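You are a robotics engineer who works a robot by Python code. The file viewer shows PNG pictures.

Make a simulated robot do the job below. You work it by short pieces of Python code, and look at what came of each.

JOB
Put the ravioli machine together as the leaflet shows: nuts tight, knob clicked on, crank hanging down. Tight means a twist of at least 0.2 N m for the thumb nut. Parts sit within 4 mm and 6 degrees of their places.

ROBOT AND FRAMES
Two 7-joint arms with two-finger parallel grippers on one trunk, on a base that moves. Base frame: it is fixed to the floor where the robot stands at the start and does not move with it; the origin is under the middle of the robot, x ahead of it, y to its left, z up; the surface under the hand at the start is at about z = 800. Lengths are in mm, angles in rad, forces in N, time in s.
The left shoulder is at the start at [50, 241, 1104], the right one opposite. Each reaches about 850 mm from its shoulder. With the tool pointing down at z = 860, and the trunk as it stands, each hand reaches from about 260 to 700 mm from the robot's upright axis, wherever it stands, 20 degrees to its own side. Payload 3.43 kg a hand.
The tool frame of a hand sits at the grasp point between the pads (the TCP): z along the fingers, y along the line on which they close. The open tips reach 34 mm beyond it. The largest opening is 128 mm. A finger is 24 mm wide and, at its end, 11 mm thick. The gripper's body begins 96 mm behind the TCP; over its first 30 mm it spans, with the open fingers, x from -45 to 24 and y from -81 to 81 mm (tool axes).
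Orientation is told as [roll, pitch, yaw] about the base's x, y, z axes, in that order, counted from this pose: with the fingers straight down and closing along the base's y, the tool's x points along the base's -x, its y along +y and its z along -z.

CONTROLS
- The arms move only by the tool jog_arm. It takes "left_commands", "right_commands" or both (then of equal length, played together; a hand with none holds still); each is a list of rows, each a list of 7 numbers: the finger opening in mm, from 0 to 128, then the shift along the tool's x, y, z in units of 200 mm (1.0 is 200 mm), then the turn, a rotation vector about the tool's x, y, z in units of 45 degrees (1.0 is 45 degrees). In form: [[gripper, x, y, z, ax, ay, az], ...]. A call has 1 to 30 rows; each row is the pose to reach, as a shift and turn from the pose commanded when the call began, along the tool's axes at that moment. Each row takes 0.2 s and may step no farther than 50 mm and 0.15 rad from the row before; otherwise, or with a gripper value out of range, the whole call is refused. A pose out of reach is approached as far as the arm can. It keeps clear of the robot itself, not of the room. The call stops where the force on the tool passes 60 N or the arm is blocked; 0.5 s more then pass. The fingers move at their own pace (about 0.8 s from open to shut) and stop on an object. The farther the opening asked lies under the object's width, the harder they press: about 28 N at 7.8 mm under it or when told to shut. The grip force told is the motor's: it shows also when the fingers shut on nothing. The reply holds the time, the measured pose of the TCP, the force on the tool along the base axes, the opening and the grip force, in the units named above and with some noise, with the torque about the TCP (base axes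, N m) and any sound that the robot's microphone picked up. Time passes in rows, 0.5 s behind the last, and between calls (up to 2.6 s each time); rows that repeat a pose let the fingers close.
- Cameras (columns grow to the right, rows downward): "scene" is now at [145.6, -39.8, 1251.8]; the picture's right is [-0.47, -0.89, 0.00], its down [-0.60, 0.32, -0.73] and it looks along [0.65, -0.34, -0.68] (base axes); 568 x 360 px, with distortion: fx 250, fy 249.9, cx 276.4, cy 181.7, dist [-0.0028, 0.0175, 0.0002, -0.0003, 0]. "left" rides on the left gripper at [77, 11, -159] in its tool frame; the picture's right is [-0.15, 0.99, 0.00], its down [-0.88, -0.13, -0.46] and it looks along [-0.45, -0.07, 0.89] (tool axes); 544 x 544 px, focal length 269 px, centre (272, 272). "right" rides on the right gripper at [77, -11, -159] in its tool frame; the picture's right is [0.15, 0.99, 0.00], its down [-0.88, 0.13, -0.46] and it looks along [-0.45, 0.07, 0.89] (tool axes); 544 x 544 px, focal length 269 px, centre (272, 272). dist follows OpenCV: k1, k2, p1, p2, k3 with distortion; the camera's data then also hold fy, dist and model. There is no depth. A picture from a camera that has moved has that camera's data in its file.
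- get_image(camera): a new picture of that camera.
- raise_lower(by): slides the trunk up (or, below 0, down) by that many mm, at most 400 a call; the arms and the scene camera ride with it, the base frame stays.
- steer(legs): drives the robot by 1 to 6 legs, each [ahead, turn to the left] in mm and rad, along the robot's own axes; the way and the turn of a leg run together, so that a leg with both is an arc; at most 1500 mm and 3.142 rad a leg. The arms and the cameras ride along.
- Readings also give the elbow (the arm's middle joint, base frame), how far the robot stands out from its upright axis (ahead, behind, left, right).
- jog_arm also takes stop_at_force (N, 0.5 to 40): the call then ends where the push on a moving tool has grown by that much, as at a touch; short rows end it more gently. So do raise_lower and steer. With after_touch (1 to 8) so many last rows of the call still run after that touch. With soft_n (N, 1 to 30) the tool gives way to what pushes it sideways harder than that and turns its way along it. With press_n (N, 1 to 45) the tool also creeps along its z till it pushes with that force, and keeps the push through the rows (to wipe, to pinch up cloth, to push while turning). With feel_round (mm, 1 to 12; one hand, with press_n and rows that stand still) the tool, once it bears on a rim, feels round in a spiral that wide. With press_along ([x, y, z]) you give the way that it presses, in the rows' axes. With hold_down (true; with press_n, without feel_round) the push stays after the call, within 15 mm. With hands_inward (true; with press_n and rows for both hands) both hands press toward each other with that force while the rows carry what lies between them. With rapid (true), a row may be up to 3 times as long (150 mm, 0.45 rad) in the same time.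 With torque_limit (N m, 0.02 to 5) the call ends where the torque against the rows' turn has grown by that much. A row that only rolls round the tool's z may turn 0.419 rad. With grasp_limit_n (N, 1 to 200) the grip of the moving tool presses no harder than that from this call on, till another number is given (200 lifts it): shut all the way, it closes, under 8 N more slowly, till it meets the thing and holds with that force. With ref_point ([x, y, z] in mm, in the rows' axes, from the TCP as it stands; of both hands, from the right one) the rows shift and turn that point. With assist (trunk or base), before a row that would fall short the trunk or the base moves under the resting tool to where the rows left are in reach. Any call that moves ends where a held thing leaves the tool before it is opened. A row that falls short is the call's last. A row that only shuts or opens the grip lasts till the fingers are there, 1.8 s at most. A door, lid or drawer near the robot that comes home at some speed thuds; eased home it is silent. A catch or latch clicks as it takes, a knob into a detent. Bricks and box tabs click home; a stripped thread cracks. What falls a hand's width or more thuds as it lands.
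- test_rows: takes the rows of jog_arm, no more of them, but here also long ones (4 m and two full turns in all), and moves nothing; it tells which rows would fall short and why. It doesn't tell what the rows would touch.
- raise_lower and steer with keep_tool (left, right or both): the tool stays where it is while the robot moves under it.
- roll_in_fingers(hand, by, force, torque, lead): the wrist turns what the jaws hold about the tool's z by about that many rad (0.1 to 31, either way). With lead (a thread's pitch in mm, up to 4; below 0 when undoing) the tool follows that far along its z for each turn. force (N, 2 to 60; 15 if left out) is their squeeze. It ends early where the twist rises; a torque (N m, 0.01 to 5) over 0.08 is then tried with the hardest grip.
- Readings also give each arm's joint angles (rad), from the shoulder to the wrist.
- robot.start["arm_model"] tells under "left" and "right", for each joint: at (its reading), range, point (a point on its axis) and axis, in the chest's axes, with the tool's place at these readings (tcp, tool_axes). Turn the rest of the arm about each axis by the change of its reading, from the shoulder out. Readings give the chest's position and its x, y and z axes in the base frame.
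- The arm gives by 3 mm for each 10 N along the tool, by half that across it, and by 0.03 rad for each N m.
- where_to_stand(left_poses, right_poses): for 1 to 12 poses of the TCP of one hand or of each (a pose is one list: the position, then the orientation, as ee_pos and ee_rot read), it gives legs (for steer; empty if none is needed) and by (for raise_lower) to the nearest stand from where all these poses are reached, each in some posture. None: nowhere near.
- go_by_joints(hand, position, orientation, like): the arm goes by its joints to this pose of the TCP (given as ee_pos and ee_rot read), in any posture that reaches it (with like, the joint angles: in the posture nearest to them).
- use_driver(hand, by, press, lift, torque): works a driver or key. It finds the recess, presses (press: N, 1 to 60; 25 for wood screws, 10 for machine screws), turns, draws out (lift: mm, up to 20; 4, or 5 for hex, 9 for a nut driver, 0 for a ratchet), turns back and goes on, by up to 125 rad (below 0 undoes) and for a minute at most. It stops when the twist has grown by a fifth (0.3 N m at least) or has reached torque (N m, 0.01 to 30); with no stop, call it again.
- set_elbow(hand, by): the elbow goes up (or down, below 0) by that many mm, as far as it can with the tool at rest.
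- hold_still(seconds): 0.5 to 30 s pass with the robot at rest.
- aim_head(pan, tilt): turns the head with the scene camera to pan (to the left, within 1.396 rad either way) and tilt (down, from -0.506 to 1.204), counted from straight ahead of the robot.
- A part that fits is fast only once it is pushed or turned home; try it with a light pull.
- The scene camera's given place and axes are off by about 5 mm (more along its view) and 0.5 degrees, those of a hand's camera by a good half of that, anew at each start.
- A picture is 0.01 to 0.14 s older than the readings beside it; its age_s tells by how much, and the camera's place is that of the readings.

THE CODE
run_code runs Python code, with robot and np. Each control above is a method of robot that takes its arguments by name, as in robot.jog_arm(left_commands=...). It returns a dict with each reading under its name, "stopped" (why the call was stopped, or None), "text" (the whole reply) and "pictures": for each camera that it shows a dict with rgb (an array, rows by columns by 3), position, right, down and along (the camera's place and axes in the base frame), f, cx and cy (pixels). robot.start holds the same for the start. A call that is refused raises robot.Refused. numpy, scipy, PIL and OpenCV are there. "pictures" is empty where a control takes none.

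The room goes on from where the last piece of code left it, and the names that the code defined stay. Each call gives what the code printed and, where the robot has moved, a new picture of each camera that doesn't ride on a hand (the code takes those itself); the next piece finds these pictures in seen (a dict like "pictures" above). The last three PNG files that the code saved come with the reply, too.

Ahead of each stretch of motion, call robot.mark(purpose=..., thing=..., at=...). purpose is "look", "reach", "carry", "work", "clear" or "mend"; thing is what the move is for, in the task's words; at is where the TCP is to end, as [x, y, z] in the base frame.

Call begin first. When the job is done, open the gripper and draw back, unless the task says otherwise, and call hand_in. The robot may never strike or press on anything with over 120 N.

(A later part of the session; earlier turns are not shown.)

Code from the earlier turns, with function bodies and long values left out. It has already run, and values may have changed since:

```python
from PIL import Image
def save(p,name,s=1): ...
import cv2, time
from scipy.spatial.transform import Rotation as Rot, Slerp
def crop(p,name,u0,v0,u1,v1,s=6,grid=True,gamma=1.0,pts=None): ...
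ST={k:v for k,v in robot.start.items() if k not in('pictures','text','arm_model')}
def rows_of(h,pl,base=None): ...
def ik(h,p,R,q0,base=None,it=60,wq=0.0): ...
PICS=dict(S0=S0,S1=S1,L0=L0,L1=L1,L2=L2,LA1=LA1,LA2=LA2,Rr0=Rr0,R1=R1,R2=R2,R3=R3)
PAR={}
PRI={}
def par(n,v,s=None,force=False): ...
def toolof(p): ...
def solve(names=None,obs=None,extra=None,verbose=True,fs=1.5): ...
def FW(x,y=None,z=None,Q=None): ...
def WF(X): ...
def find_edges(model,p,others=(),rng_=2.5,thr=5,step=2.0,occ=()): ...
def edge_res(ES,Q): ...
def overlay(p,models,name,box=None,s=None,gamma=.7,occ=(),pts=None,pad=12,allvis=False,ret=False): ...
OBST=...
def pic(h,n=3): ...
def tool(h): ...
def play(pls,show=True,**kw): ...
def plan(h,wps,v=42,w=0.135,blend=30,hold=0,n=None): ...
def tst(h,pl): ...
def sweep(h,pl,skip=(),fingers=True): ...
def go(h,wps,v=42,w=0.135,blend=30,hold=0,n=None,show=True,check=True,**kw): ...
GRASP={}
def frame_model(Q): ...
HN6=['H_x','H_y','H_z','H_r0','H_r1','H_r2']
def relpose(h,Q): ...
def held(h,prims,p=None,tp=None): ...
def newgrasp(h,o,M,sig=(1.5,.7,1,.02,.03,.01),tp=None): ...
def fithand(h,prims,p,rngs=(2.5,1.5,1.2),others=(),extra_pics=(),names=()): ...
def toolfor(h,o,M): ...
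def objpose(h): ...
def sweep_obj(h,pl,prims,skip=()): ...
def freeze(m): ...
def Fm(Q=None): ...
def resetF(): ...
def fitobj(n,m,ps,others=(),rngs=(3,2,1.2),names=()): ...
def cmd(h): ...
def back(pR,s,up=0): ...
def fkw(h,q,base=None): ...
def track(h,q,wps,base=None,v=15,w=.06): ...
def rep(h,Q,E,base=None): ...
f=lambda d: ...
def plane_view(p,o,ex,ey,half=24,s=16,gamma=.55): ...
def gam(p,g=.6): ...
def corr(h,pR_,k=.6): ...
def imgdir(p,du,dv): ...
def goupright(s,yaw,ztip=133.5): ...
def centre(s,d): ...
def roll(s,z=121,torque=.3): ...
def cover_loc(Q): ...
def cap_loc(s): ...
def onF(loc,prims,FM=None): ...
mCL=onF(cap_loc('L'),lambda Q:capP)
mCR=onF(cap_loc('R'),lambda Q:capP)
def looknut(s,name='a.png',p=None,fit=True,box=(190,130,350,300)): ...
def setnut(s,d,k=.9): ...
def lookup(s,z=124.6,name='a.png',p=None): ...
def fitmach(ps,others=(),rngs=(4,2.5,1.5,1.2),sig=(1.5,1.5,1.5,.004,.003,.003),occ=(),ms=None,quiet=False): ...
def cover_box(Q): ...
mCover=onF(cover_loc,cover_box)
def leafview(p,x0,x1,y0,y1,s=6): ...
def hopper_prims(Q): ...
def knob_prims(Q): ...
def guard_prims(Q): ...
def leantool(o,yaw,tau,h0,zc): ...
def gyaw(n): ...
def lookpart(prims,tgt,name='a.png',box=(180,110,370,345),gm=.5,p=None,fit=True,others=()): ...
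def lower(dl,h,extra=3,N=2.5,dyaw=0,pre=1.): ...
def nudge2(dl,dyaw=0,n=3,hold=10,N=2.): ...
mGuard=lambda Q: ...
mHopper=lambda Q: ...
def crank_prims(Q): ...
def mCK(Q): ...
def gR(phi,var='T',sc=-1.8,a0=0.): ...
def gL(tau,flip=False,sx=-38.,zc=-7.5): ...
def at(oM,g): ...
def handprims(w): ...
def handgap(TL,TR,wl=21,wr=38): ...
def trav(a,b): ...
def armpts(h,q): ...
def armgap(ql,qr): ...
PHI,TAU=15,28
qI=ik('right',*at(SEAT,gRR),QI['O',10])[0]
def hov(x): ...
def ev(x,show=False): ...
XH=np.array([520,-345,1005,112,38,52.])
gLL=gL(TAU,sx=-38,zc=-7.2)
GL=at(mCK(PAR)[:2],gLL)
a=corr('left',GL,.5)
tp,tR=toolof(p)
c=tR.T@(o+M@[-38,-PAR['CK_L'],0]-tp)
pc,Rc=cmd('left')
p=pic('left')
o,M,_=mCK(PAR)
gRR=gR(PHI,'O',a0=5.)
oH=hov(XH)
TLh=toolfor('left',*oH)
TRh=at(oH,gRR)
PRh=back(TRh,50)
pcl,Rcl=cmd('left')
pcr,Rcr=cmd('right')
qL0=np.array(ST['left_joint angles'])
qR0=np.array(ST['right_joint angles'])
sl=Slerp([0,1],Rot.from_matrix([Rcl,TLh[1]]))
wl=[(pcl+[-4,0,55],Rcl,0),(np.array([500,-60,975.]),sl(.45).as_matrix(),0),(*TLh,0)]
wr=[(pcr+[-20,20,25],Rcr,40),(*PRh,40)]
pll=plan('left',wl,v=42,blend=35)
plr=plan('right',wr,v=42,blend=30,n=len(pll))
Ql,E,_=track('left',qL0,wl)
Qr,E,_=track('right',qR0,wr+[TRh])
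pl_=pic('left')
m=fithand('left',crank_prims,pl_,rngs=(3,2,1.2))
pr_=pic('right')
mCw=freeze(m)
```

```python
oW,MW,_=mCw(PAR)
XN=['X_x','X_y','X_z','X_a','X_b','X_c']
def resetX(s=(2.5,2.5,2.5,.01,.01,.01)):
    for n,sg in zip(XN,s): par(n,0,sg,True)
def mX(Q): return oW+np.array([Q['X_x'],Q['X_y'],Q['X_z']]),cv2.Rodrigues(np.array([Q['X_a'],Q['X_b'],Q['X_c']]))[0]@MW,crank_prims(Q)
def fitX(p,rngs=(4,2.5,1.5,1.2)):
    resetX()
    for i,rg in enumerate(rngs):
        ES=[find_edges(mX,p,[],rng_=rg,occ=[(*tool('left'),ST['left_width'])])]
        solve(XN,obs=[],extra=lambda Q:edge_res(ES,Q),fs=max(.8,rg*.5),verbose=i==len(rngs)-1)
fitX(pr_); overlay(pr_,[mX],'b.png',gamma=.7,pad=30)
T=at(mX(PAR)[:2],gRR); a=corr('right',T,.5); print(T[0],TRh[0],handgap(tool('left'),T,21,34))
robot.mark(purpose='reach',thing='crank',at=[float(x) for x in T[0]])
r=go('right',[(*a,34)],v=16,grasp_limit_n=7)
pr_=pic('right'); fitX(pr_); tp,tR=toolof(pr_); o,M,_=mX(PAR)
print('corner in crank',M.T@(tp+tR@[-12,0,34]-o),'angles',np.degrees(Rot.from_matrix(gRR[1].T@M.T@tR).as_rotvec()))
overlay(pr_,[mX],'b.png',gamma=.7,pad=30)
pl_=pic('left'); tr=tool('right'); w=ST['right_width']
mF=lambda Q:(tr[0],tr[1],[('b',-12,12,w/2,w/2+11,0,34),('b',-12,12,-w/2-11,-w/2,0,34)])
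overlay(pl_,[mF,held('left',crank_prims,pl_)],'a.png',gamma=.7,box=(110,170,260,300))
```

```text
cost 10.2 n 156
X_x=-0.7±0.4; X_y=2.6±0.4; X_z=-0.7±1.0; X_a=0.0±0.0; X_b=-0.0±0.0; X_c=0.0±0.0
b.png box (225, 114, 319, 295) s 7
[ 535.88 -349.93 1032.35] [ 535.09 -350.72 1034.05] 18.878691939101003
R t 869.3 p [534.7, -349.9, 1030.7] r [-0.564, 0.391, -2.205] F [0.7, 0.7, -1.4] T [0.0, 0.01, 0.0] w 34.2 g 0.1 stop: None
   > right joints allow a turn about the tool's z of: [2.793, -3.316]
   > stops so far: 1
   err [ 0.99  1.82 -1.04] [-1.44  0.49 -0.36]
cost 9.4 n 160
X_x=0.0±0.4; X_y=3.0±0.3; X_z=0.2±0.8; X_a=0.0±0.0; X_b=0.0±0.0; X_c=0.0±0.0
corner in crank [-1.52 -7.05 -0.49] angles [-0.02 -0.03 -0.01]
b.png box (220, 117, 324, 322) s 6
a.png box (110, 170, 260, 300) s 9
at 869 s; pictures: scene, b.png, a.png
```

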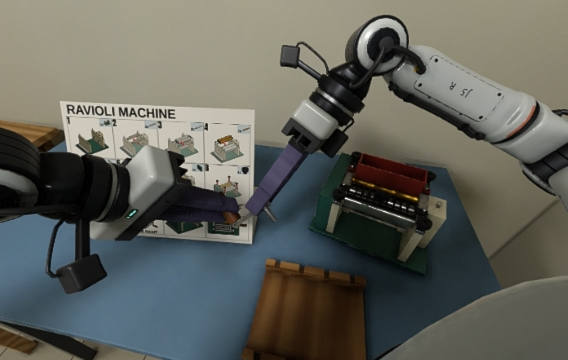

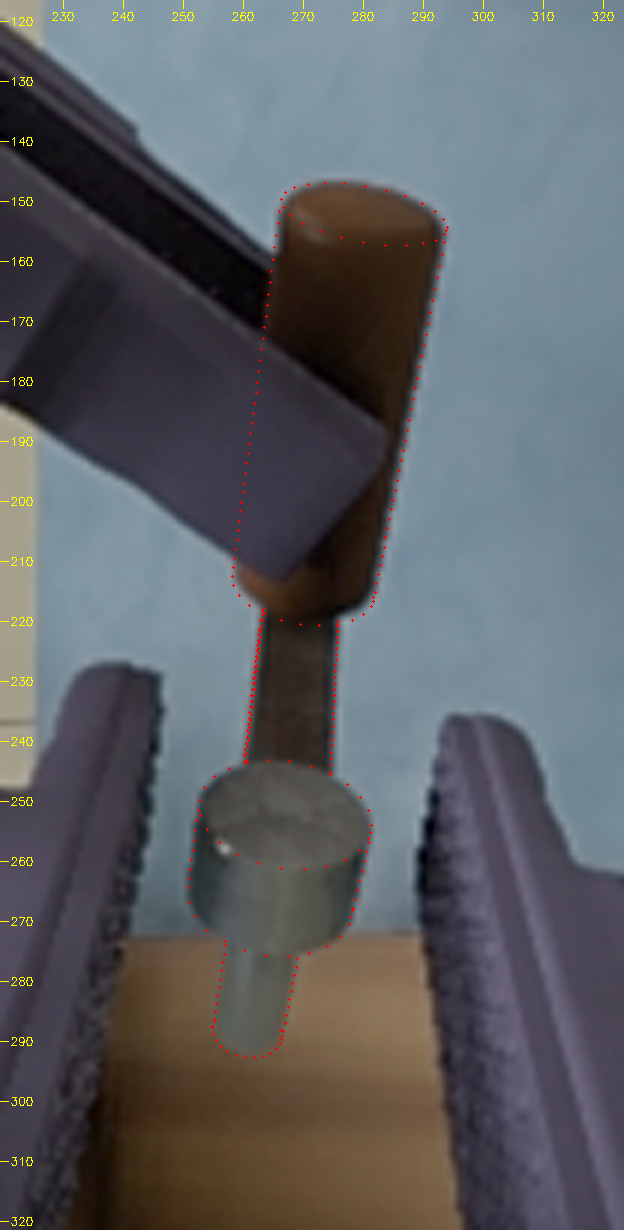

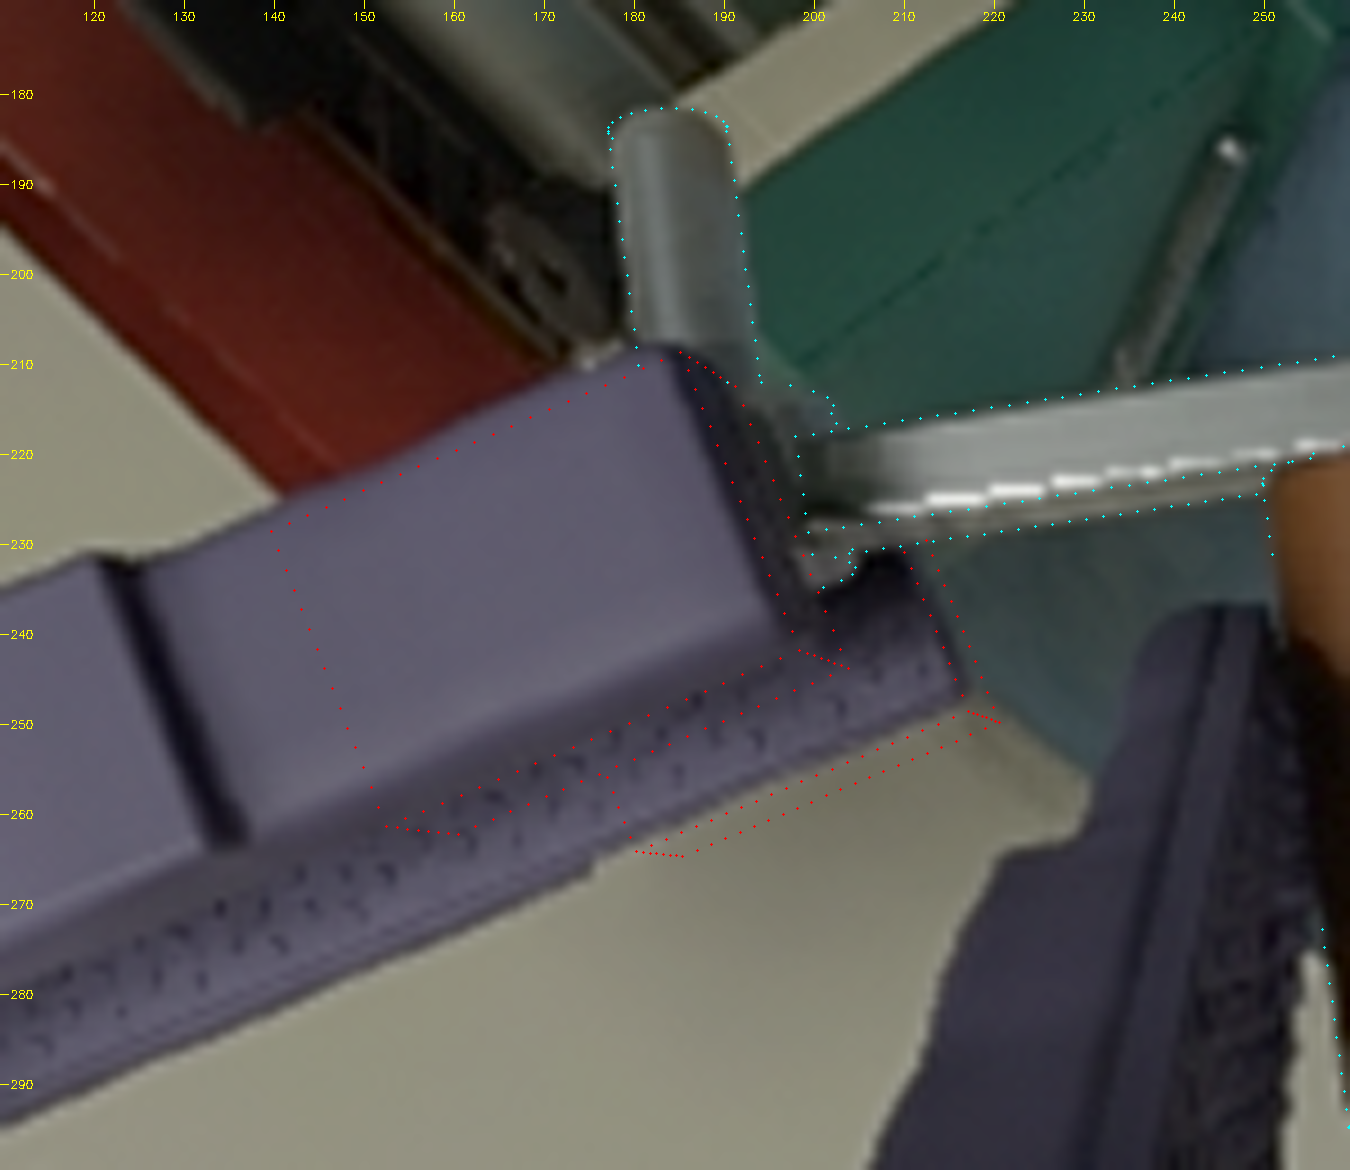

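```python
o2,M2,_=mCw(PAR); tp,tR=tool('right'); print('by the left arm',M2.T@(tp+tR@[-12,0,34]-o2))
pc,Rc=cmd('right'); r=play({'right':[(pc,Rc,0)]},grasp_limit_n=7); print(ST['left_contact_force'],ST['left_width'],ST['left_grasp_force'])
pr_=pic('right'); fitX(pr_); tp,tR=toolof(pr_); o,M,_=mX(PAR)
print('corner in crank',M.T@(tp+tR@[-12,0,34]-o),'angles',np.degrees(Rot.from_matrix(gRR[1].T@M.T@tR).as_rotvec()))
overlay(pr_,[mX],'b.png',gamma=.7,pad=30)
newgrasp('right',o,M,sig=(1,.6,1,.02,.03,.02),tp=(tp,tR)); print(GRASP['right'])
```

```text
by the left arm [-3.39 -9.12  0.76]
R t 870.7 p [534.7, -350.1, 1031.6] r [-0.566, 0.391, -2.205] F [-1.8, -1.4, 1.3] T [0.05, 0.03, -0.01] w 21.6 g 6.2 stop: None
   > right joints allow a turn about the tool's z of: [2.793, -3.316]
   > stops so far: 1
   err [ 0.41  1.78 -1.13] [-1.39  2.07  0.31]
[1.8, 1.8, -1.1] 20.7 27.3
cost 11.6 n 145
X_x=0.1±0.4; X_y=3.1±0.3; X_z=-0.3±0.9; X_a=0.0±0.0; X_b=-0.0±0.0; X_c=0.0±0.0
corner in crank [-1.26 -6.72  0.2 ] angles [ 0.03 -0.26  0.57]
b.png box (222, 116, 324, 322) s 6
(array([-14.99,   0.23,  27.85]), array([[-0.96, -0.26, -0.01],
       [ 0.01,  0.  , -1.  ],
       [ 0.26, -0.96,  0.  ]]))
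at 871 s; pictures: scene, b.png
```

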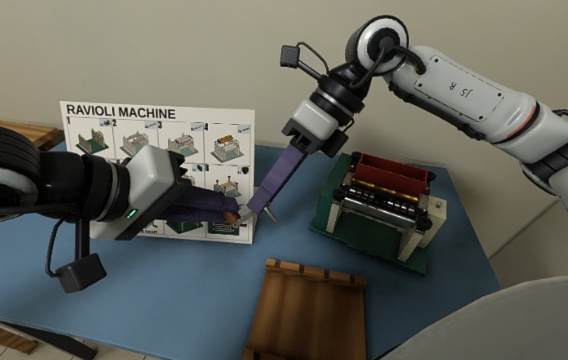

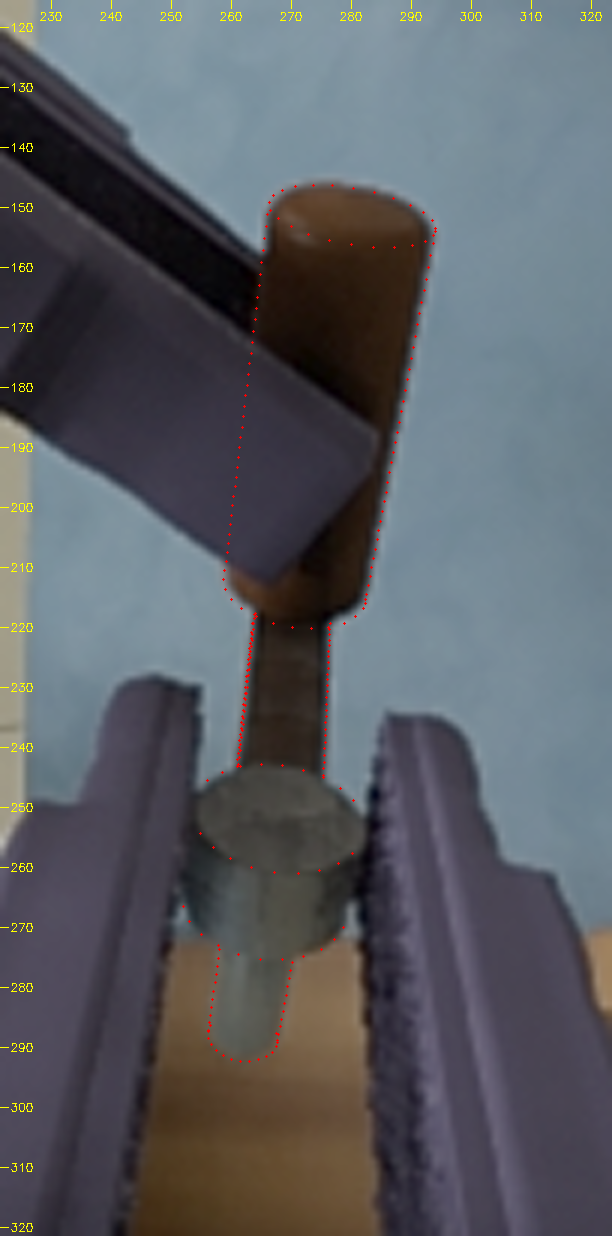

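```python
resetF(); Xf=Fm()[1][:,0]
def ckpose(gap,dy=0,dz=0): return toolfor('right',FW(122.7+gap,dy,105.5+dz),np.c_[-Fm()[1][:,0],Fm()[1][:,2],Fm()[1][:,1]])
pcl,Rcl=cmd('left'); pcr,Rcr=cmd('right'); qR0=np.array(ST['right_joint angles'])
HV=ckpose(25+9); qh=ik('right',*HV,qI)[0]
Rm=lambda s:fkw('right',qR0+(qh-qR0)*s)[1]
wr=[(np.array([520,-520,1050.]),Rm(.4),0),(np.array([535,-740,1030.]),Rm(.88),0),(HV[0]+14*Xf+[0,0,30],HV[1],0),(*HV,0)]
plr=plan('right',wr,v=42,blend=35); Q,E,_=track('right',qR0,wr+[ckpose(0)]); print(rep('right',Q,E))
print(len(plr),f(sweep('right',plr)),f(sweep_obj('right',plr,crank_prims)),tst('right',plr+[(*ckpose(0),0)]))
LB=(pcl-Rcl[:,2]*130,Rcl,36); pll=[(pcl,Rcl,0)]*2+[(pcl,Rcl,36)]*3+plan('left',[LB],v=32); print(tst('left',pll),LB[0])
print([round(handgap(LB[:2],b[:2],36,21)) for b in plr[:8]])
```

```text
end [ 0.82  2.17 -1.2   2.05 -1.11  0.96  2.34] elb [ 268. -855. 1274.] marg 0.23 maxstep 0.05 min|j6| 0.96 maxj2 2.33 err 0.0
26 {'frame': 35.1} {'frame': 9.0, 'table': 36.8, 'r2': 34.9, 'r1': 31.0, 'capR': 21.9, 'hopper': 34.8, 'guard': 23.4, 'nFR': 8.8, 'nFL': 37.6} every row is in reach
every row is in reach [ 465.7  -190.48 1100.38]
[117, 128, 142, 157, 173, 191, 209, 225]
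at 871 s; pictures: scene
```

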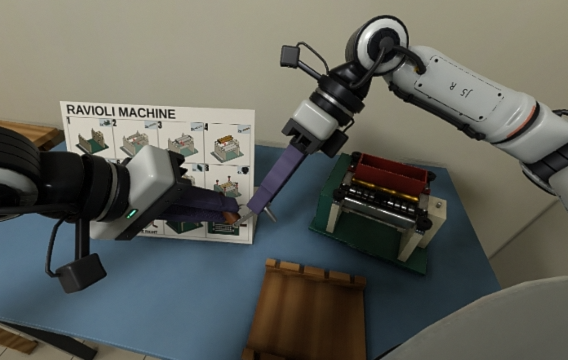

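```python
wr=[(np.array([510,-520,1068.]),Rm(.4),0),(np.array([528,-752,1058.]),Rm(.88),0),(HV[0]+14*Xf+[0,0,30],HV[1],0),(*HV,0)]
plr=plan('right',wr,v=42,blend=35); Q,E,_=track('right',qR0,wr+[ckpose(0)]); print(rep('right',Q,E))
c2=f(sweep_obj('right',plr[:-3],crank_prims)); print(len(plr),c2,tst('right',plr))
robot.mark(purpose='clear',thing='crank',at=[float(x) for x in LB[0]])
r=play({'left':pll,'right':[(pcr,Rcr,0)]},grasp_limit_n=30)
p=pic('right'); m=fithand('right',crank_prims,p,rngs=(3,2,1.2)); overlay(p,[m],'a.png',gamma=.7,pad=30)
```

```text
end [ 0.88  2.16 -1.23  2.05 -1.14  0.99  2.36] elb [ 265. -858. 1265.] marg 0.22 maxstep 0.05 min|j6| 0.99 maxj2 2.35 err 0.0
26 {'frame': 40.2, 'nFR': 32.9} every row is in reach
L t 874.0 p [465.3, -190.2, 1100.1] r [-0.754, -0.28, 0.358] F [0.0, 0.0, 0.4] T [-0.01, -0.01, -0.03] w 35.6 g 0.1 stop: None
R t 874.0 p [534.9, -350.4, 1031.5] r [-0.561, 0.389, -2.201] F [0.1, 0.5, -0.3] T [-0.04, -0.01, 0.01] w 20.7 g 27.4 stop: None
   > left joints allow a turn about the tool's z of: [1.047, -6.109]
   > right joints allow a turn about the tool's z of: [2.793, -3.316]
   > stops so far: 1
   err [-0.14 -2.51 -0.31] [-1.14  1.56  0.74]
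   err [-1.03  0.68 -1.4 ] [-2.32 -1.3  -0.44]
cost 8.0 n 180
H_x=-0.4±0.3; H_y=0.2±0.1; H_z=1.1±0.7; H_r0=0.0002±0.0048; H_r1=0.0152±0.0077; H_r2=-0.0025±0.0030
a.png box (223, 116, 324, 321) s 6
at 874 s; pictures: scene, a.png
```

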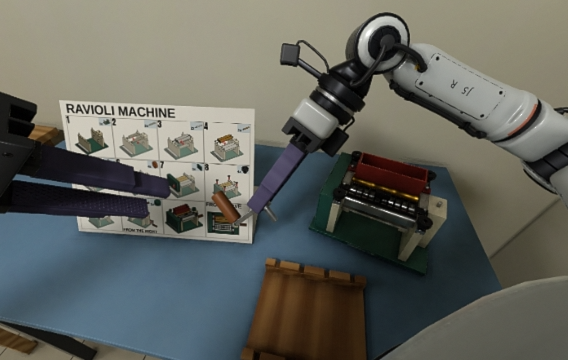

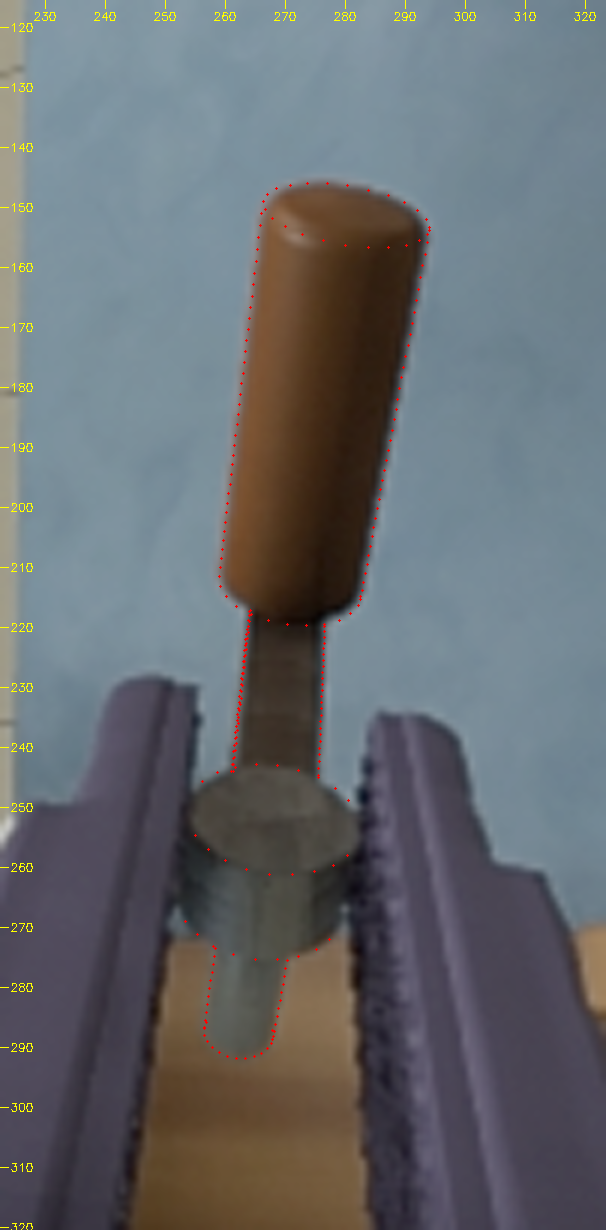

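```python
pR_=p; pl_=pic('left',6); tr=toolof(pR_); w=ST['right_width']
for n in('Y_x','Y_y','Y_z'): par(n,0,3,True)
def sh(Q): return np.array([Q['Y_x'],Q['Y_y'],Q['Y_z']])
mFg=lambda Q:(tr[0]+sh(Q),tr[1],[('b',-12,12,w/2,w/2+11,2,34),('b',-12,12,-w/2-11,-w/2,2,34)])
def mCs(Q):
    t,M=relpose('right',Q); return tr[0]+sh(Q)+tr[1]@t,tr[1]@M,crank_prims(Q)
overlay(pl_,[mCs,mFg],'a.png',gamma=.7,pad=25)
```

```text
a.png box (189, 139, 309, 263) s 11
at 874 s; pictures: a.png
```

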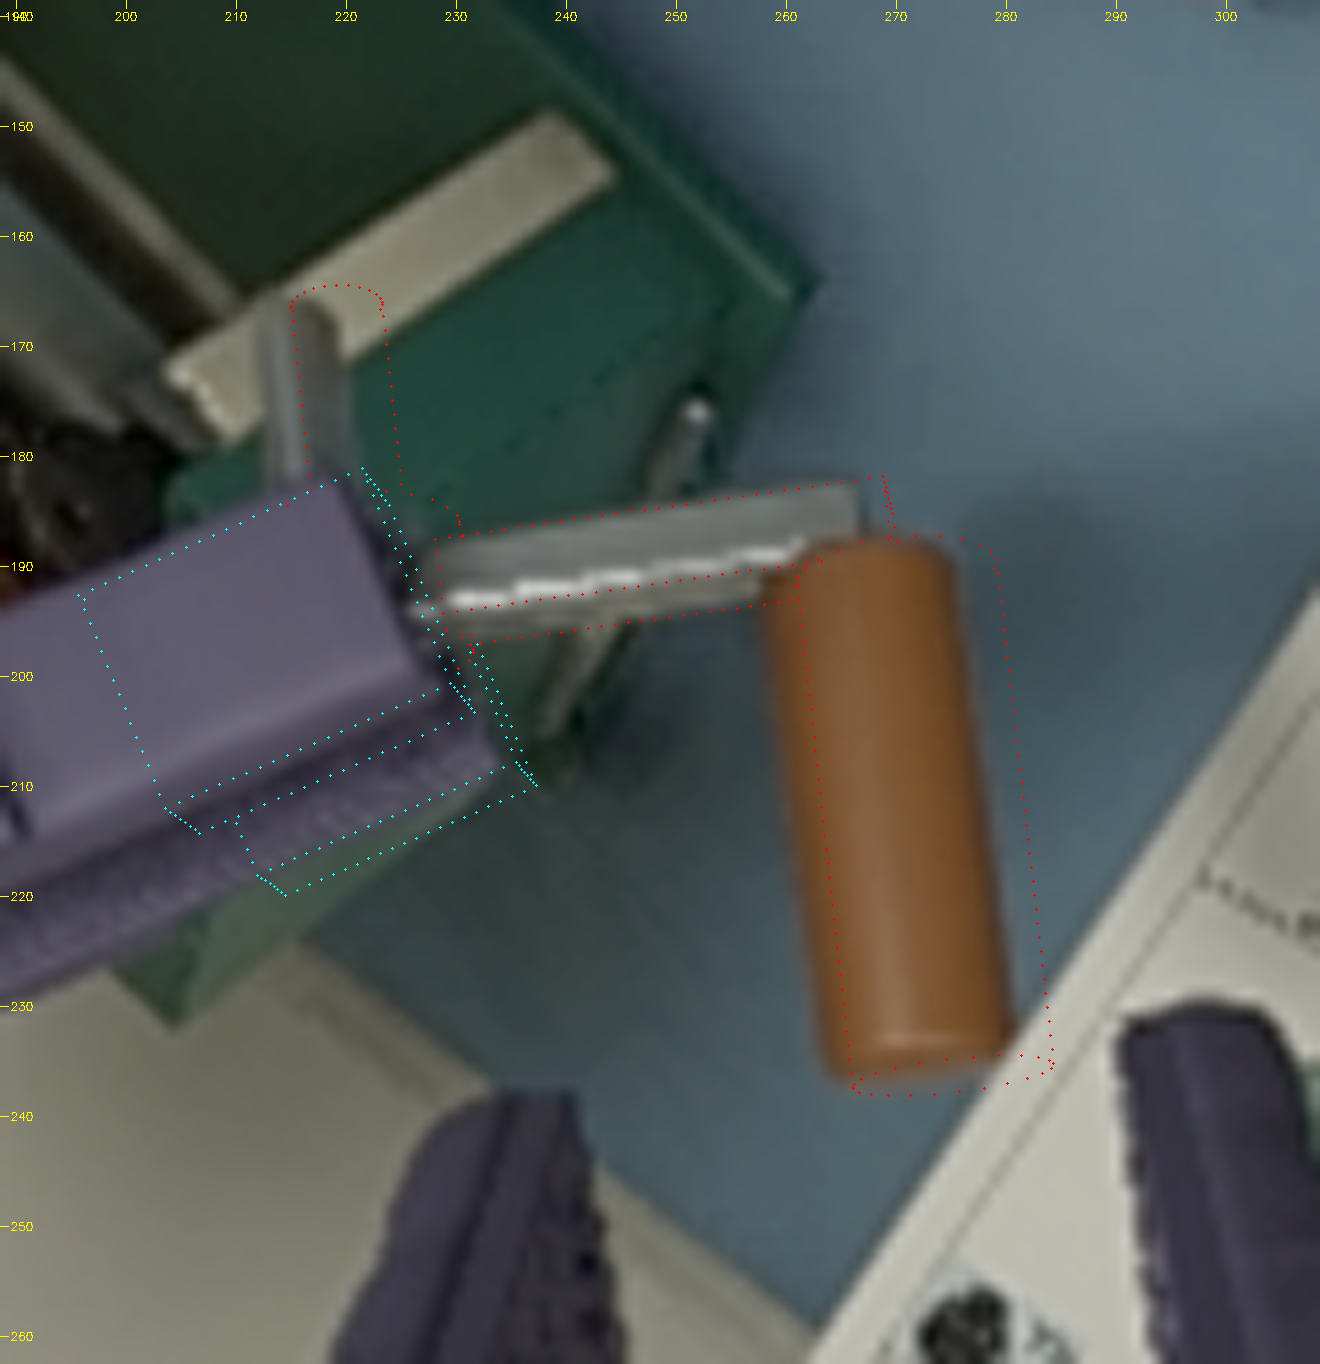

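```python
par('CK_s',1,.012,True)
_cp=crank_prims
def crank_prims(Q):
    s=Q['CK_s']; return _cp({k:(v*s if k.startswith('CK_') else v) for k,v in Q.items() if k.startswith('CK_')})
z=tr[1][:,2]; PAR.update(Y_x=float(-2.8*z[0]),Y_y=float(-2.8*z[1]),Y_z=float(-2.8*z[2]),H_z=-.8)
PRI['H_z']=(0,3); PRI['H_x']=(0,2)
mh=held('right',crank_prims,pR_)
mFg=lambda Q:(tr[0]+sh(Q),tr[1],[('b',-12,12,w/2,w/2+11,2,34),('b',-12,12,-w/2-11,-w/2,2,34)])
for rg in(2,1.5,1.2):
    ES=[find_edges(mh,pR_,[],rng_=rg),find_edges(mCs,pl_,[mFg],rng_=rg),find_edges(mFg,pl_,[mCs],rng_=rg)]
    solve(HN6+['Y_x','Y_y','Y_z','CK_s'],obs=[],extra=lambda Q:edge_res(ES,Q),fs=.8,verbose=rg<1.3)
print(PAR['CK_s']); overlay(pl_,[mCs,mFg],'a.png',gamma=.7,pad=25); overlay(pR_,[mh],'b.png',gamma=.7,pad=20)
t,M=relpose('right',PAR); print('corner in crank',M.T@(np.array([-12,0,34])-t),M.round(3))
```

```text
cost 23.2 n 377
H_x=0.0±0.2; H_y=0.2±0.1; H_z=0.2±0.3; H_r0=0.0004±0.0048; H_r1=0.0054±0.0044; H_r2=-0.0014±0.0029; Y_x=-1.2±1.0; Y_y=-1.5±1.0; Y_z=3.2±0.8; CK_s=1.0±0.0
0.9974989465850285
a.png box (186, 140, 306, 263) s 11
b.png box (233, 126, 314, 312) s 7
corner in crank [-1.27 -6.56  0.36] [[-0.96 -0.27 -0.01]
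 [ 0.01  0.   -1.  ]
 [ 0.27 -0.96  0.  ]]
at 874 s; pictures: a.png, b.png
```

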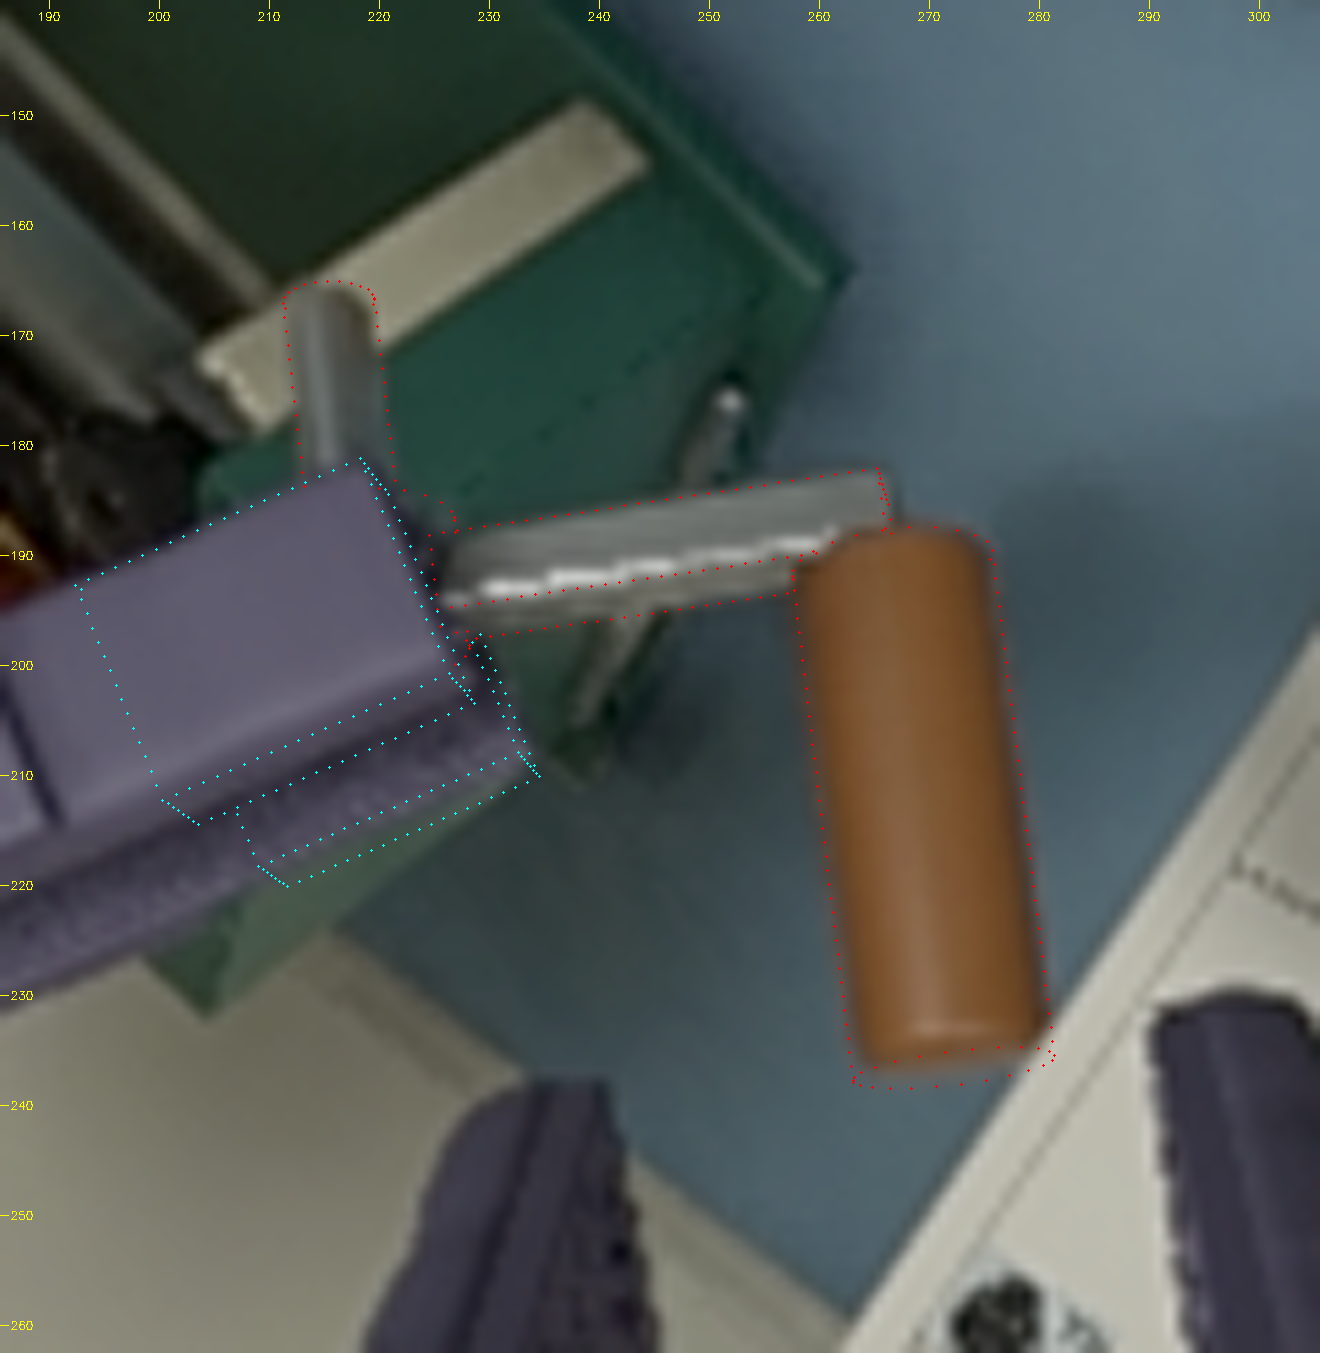

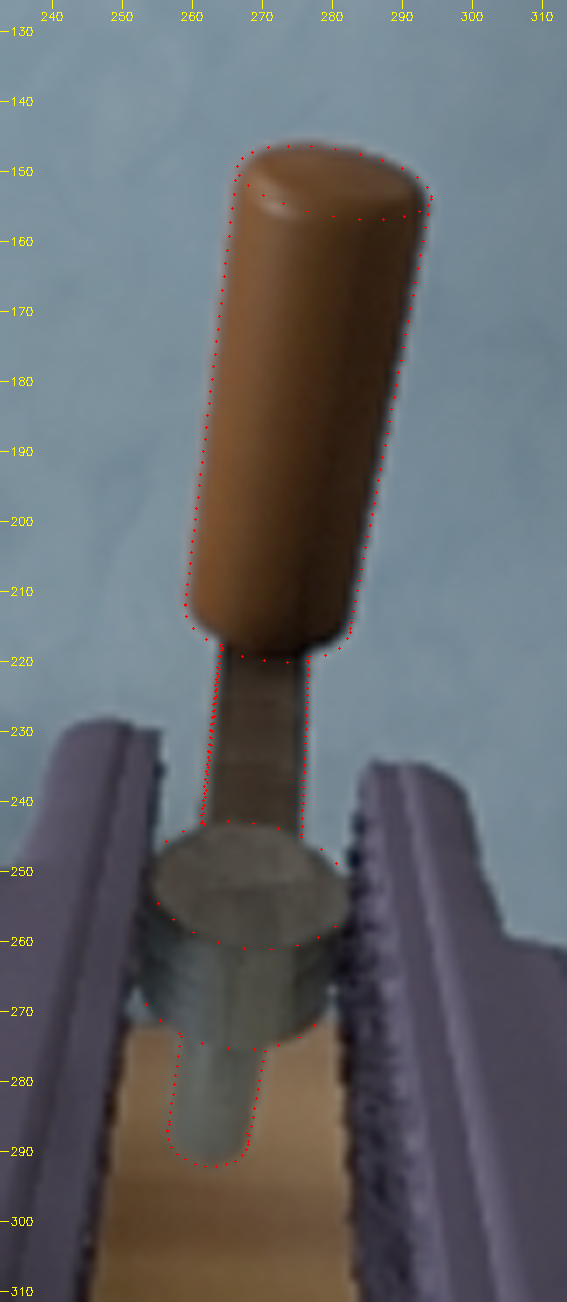

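```python
import inspect
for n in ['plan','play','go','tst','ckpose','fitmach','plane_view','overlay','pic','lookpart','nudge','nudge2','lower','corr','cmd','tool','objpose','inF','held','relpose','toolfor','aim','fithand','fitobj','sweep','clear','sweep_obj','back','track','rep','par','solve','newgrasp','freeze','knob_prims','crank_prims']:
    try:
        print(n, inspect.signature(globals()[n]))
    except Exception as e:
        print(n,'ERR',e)
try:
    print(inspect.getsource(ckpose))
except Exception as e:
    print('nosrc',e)
print(tool('right')); print(cmd('right'))
print(HV)
print(len(plr['rows']) if isinstance(plr,dict) else type(plr))
```

```text
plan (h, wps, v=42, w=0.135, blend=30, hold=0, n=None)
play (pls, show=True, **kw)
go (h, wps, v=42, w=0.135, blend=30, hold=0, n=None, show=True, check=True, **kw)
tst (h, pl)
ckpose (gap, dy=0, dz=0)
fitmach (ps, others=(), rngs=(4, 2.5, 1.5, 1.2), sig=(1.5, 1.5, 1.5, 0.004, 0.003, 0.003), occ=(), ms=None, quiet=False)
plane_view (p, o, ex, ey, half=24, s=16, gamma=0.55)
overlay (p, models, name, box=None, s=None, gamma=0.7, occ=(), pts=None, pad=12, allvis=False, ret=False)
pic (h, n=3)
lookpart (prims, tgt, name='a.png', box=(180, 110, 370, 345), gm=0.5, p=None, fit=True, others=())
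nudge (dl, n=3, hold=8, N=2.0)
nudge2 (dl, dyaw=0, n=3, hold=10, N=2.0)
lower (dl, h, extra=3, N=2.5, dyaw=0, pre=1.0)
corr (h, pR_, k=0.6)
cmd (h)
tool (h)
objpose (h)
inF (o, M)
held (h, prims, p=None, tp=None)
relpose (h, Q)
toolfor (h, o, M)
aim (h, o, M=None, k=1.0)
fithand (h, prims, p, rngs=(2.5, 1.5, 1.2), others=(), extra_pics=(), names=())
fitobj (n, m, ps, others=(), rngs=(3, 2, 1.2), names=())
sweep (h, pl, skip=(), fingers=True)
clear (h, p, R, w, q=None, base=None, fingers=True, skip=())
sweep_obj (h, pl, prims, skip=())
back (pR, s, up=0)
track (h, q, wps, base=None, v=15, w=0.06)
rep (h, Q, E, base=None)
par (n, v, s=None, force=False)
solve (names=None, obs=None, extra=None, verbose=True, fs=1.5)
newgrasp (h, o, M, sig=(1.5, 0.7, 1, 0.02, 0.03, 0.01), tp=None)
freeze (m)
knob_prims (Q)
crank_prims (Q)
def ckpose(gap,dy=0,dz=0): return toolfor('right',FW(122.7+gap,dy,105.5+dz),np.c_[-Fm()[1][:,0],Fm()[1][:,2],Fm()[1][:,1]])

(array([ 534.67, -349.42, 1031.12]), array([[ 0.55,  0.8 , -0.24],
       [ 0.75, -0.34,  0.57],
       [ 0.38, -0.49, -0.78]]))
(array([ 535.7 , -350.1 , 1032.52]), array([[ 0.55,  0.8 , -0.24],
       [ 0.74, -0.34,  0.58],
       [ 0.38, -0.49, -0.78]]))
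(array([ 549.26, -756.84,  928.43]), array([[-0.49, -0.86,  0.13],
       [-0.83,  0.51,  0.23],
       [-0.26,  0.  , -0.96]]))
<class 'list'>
at 874 s; pictures: none, as the robot has not moved
```

```python
print(tst('right',plr)); print(sweep('right',plr)); print(sweep_obj('right',plr,crank_prims))
print(plr[0],plr[-1])
```

```text
every row is in reach
{'leaflet': 137.4, 'lstand': 168.9, 'frame': 35.1, 'wall': 200.4, 'table': 92.4, 'r2': 70.6, 'r1': 78.7, 'r3': 70.7, 'r4': 78.7, 'capR': 70.1, 'capL': 132.1, 'rack': 159.9, 'gears': 151.7, 'knob': 219.5, 'hopper': 73.9, 'guard': 73.5, 'cover': 129.4, 'nRR': 89.1, 'nFR': 85.6, 'nFL': 115.5, 'nRL': 217.2}
{'leaflet': 103.4, 'lstand': 122.2, 'frame': 9.0, 'wall': 322.7, 'table': 36.9, 'r2': 45.3, 'r1': 55.8, 'r3': 45.3, 'r4': 60.3, 'capR': 42.9, 'capL': 76.7, 'rack': 133.1, 'gears': 92.6, 'knob': 212.2, 'hopper': 47.3, 'guard': 46.0, 'cover': 74.5, 'nRR': 77.4, 'nFR': 33.0, 'nFL': 58.0, 'nRL': 159.8}
(array([ 534.99, -354.79, 1033.5 ]), array([[ 0.57,  0.79, -0.23],
       [ 0.73, -0.36,  0.58],
       [ 0.37, -0.5 , -0.78]]), 0) (array([ 549.26, -756.84,  928.43]), array([[-0.49, -0.86,  0.13],
       [-0.83,  0.51,  0.23],
       [-0.26,  0.  , -0.96]]), 0)
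at 874 s; pictures: scene
```

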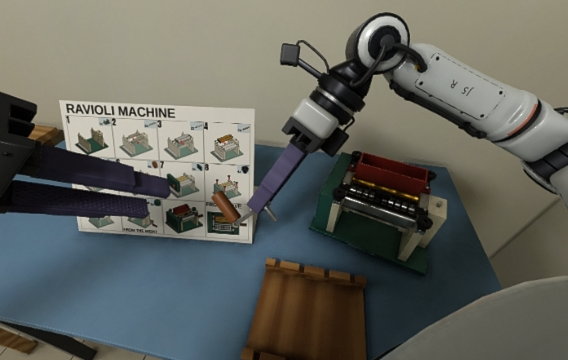

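```python
robot.mark(purpose='carry',thing='crank',at=[float(x) for x in ckpose(0)[0]])
r=play({'right':plr},stop_at_force=None) if False else play({'right':plr})
p=pic('right'); print(p['name']); save(gam(p,.6),'a.png') if False else None
Image.fromarray(gam(p,.6)['rgb']).resize((1088,1088),Image.LANCZOS).save('a.png')
o,M=objpose('right'); print(WF(o), Fm()[1].T@M)
```

```text
R t 879.6 p [549.9, -757.3, 925.7] r [-0.003, -0.27, 1.038] F [-0.8, 0.4, 0.3] T [0.0, 0.02, -0.01] w 20.7 g 27.4 stop: None
   > right joints allow a turn about the tool's z of: [1.92, -5.236]
   > stops so far: 1
   err [ 0.33 -0.02 -1.82] [-0.63 -5.3  -0.26]
R213
[156.46   0.25 103.56] [[-1.   -0.   -0.  ]
 [-0.   -0.01  1.  ]
 [-0.    1.    0.01]]
at 880 s; pictures: scene, a.png
```

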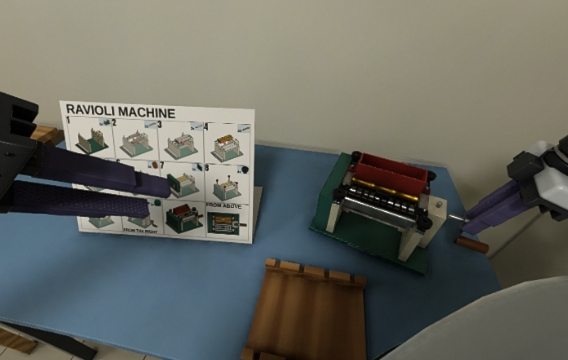

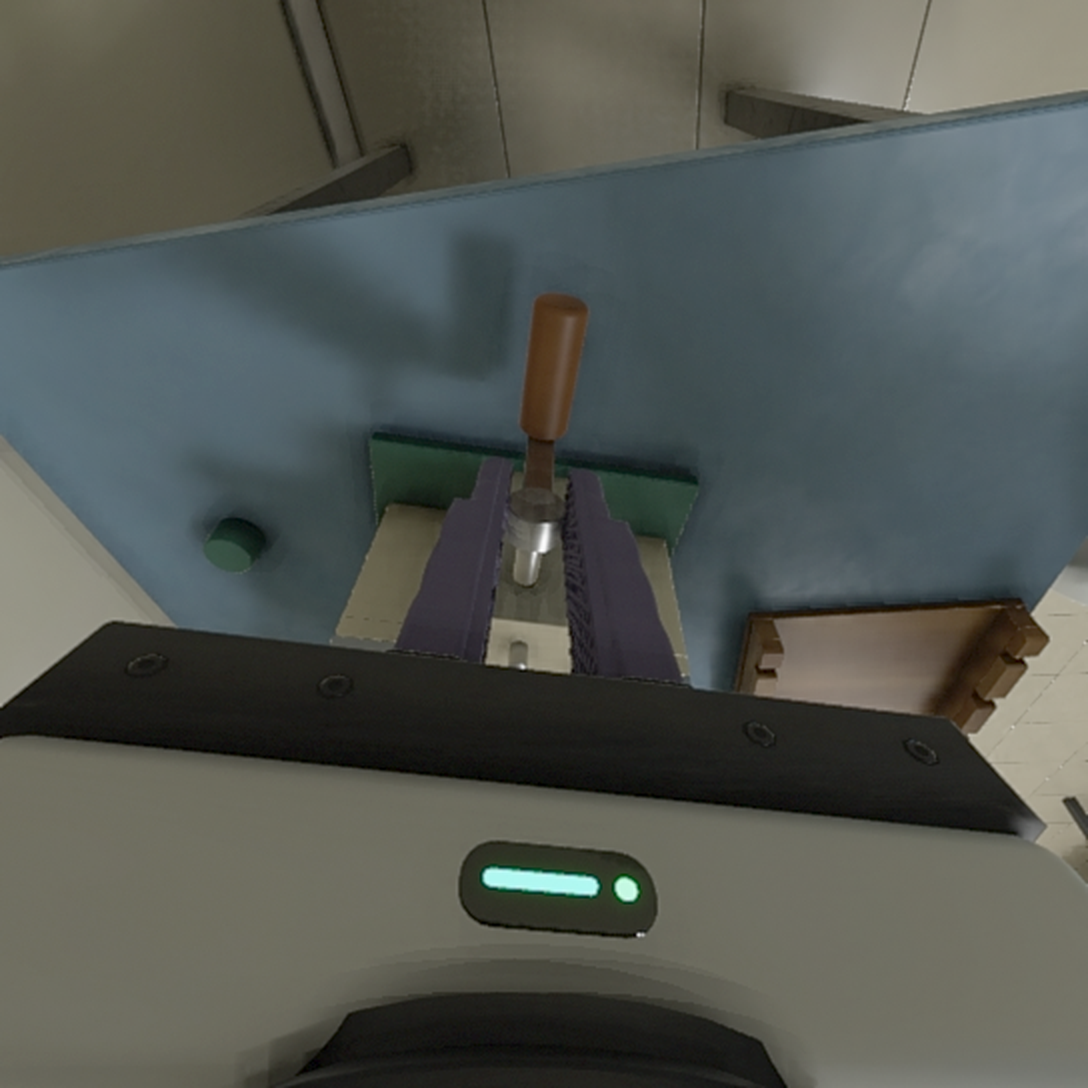

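```python
p=PICS['R213']
print({k:round(PAR[k],3) for k in HN6}, {k:PRI[k] for k in HN6})
resetF()
m=held('right',crank_prims,p)
fitmach([p],[freeze(m)],rngs=(3,2,1.5,1.2))
o,M,_=m(PAR); print(WF(o),WF(o+25*M[:,0]))
overlay(p,[m,frame_model,mCL,mCR,mCover],'a.png',box=(150,130,380,350),gamma=.55)
crop(p,'b.png',235,230,300,345,10,gamma=.5)
Xf=Fm()[1][:,0];Yf=Fm()[1][:,1];Zf=Fm()[1][:,2]
Image.fromarray(plane_view(p,FW(122.7,0,105.5),Yf,Zf,half=24,s=16,gamma=.5)).save('c.png')
```

```text
{'H_x': 0.005, 'H_y': 0.161, 'H_z': 0.167, 'H_r0': 0.0, 'H_r1': 0.005, 'H_r2': -0.001} {'H_x': (0, 2), 'H_y': (0.0, 0.6), 'H_z': (0, 3), 'H_r0': (0.0, 0.02), 'H_r1': (0.0, 0.03), 'H_r2': (0.0, 0.02)}
frame shift [-1.85 -0.94  0.3   0.36  0.09 -1.31] med res [(162, 0.19)]
[154.73   1.32 103.05] [129.73   1.31 103.  ]
a.png box (150, 130, 380, 350) s 6
at 880 s; pictures: a.png, b.png, c.png
```

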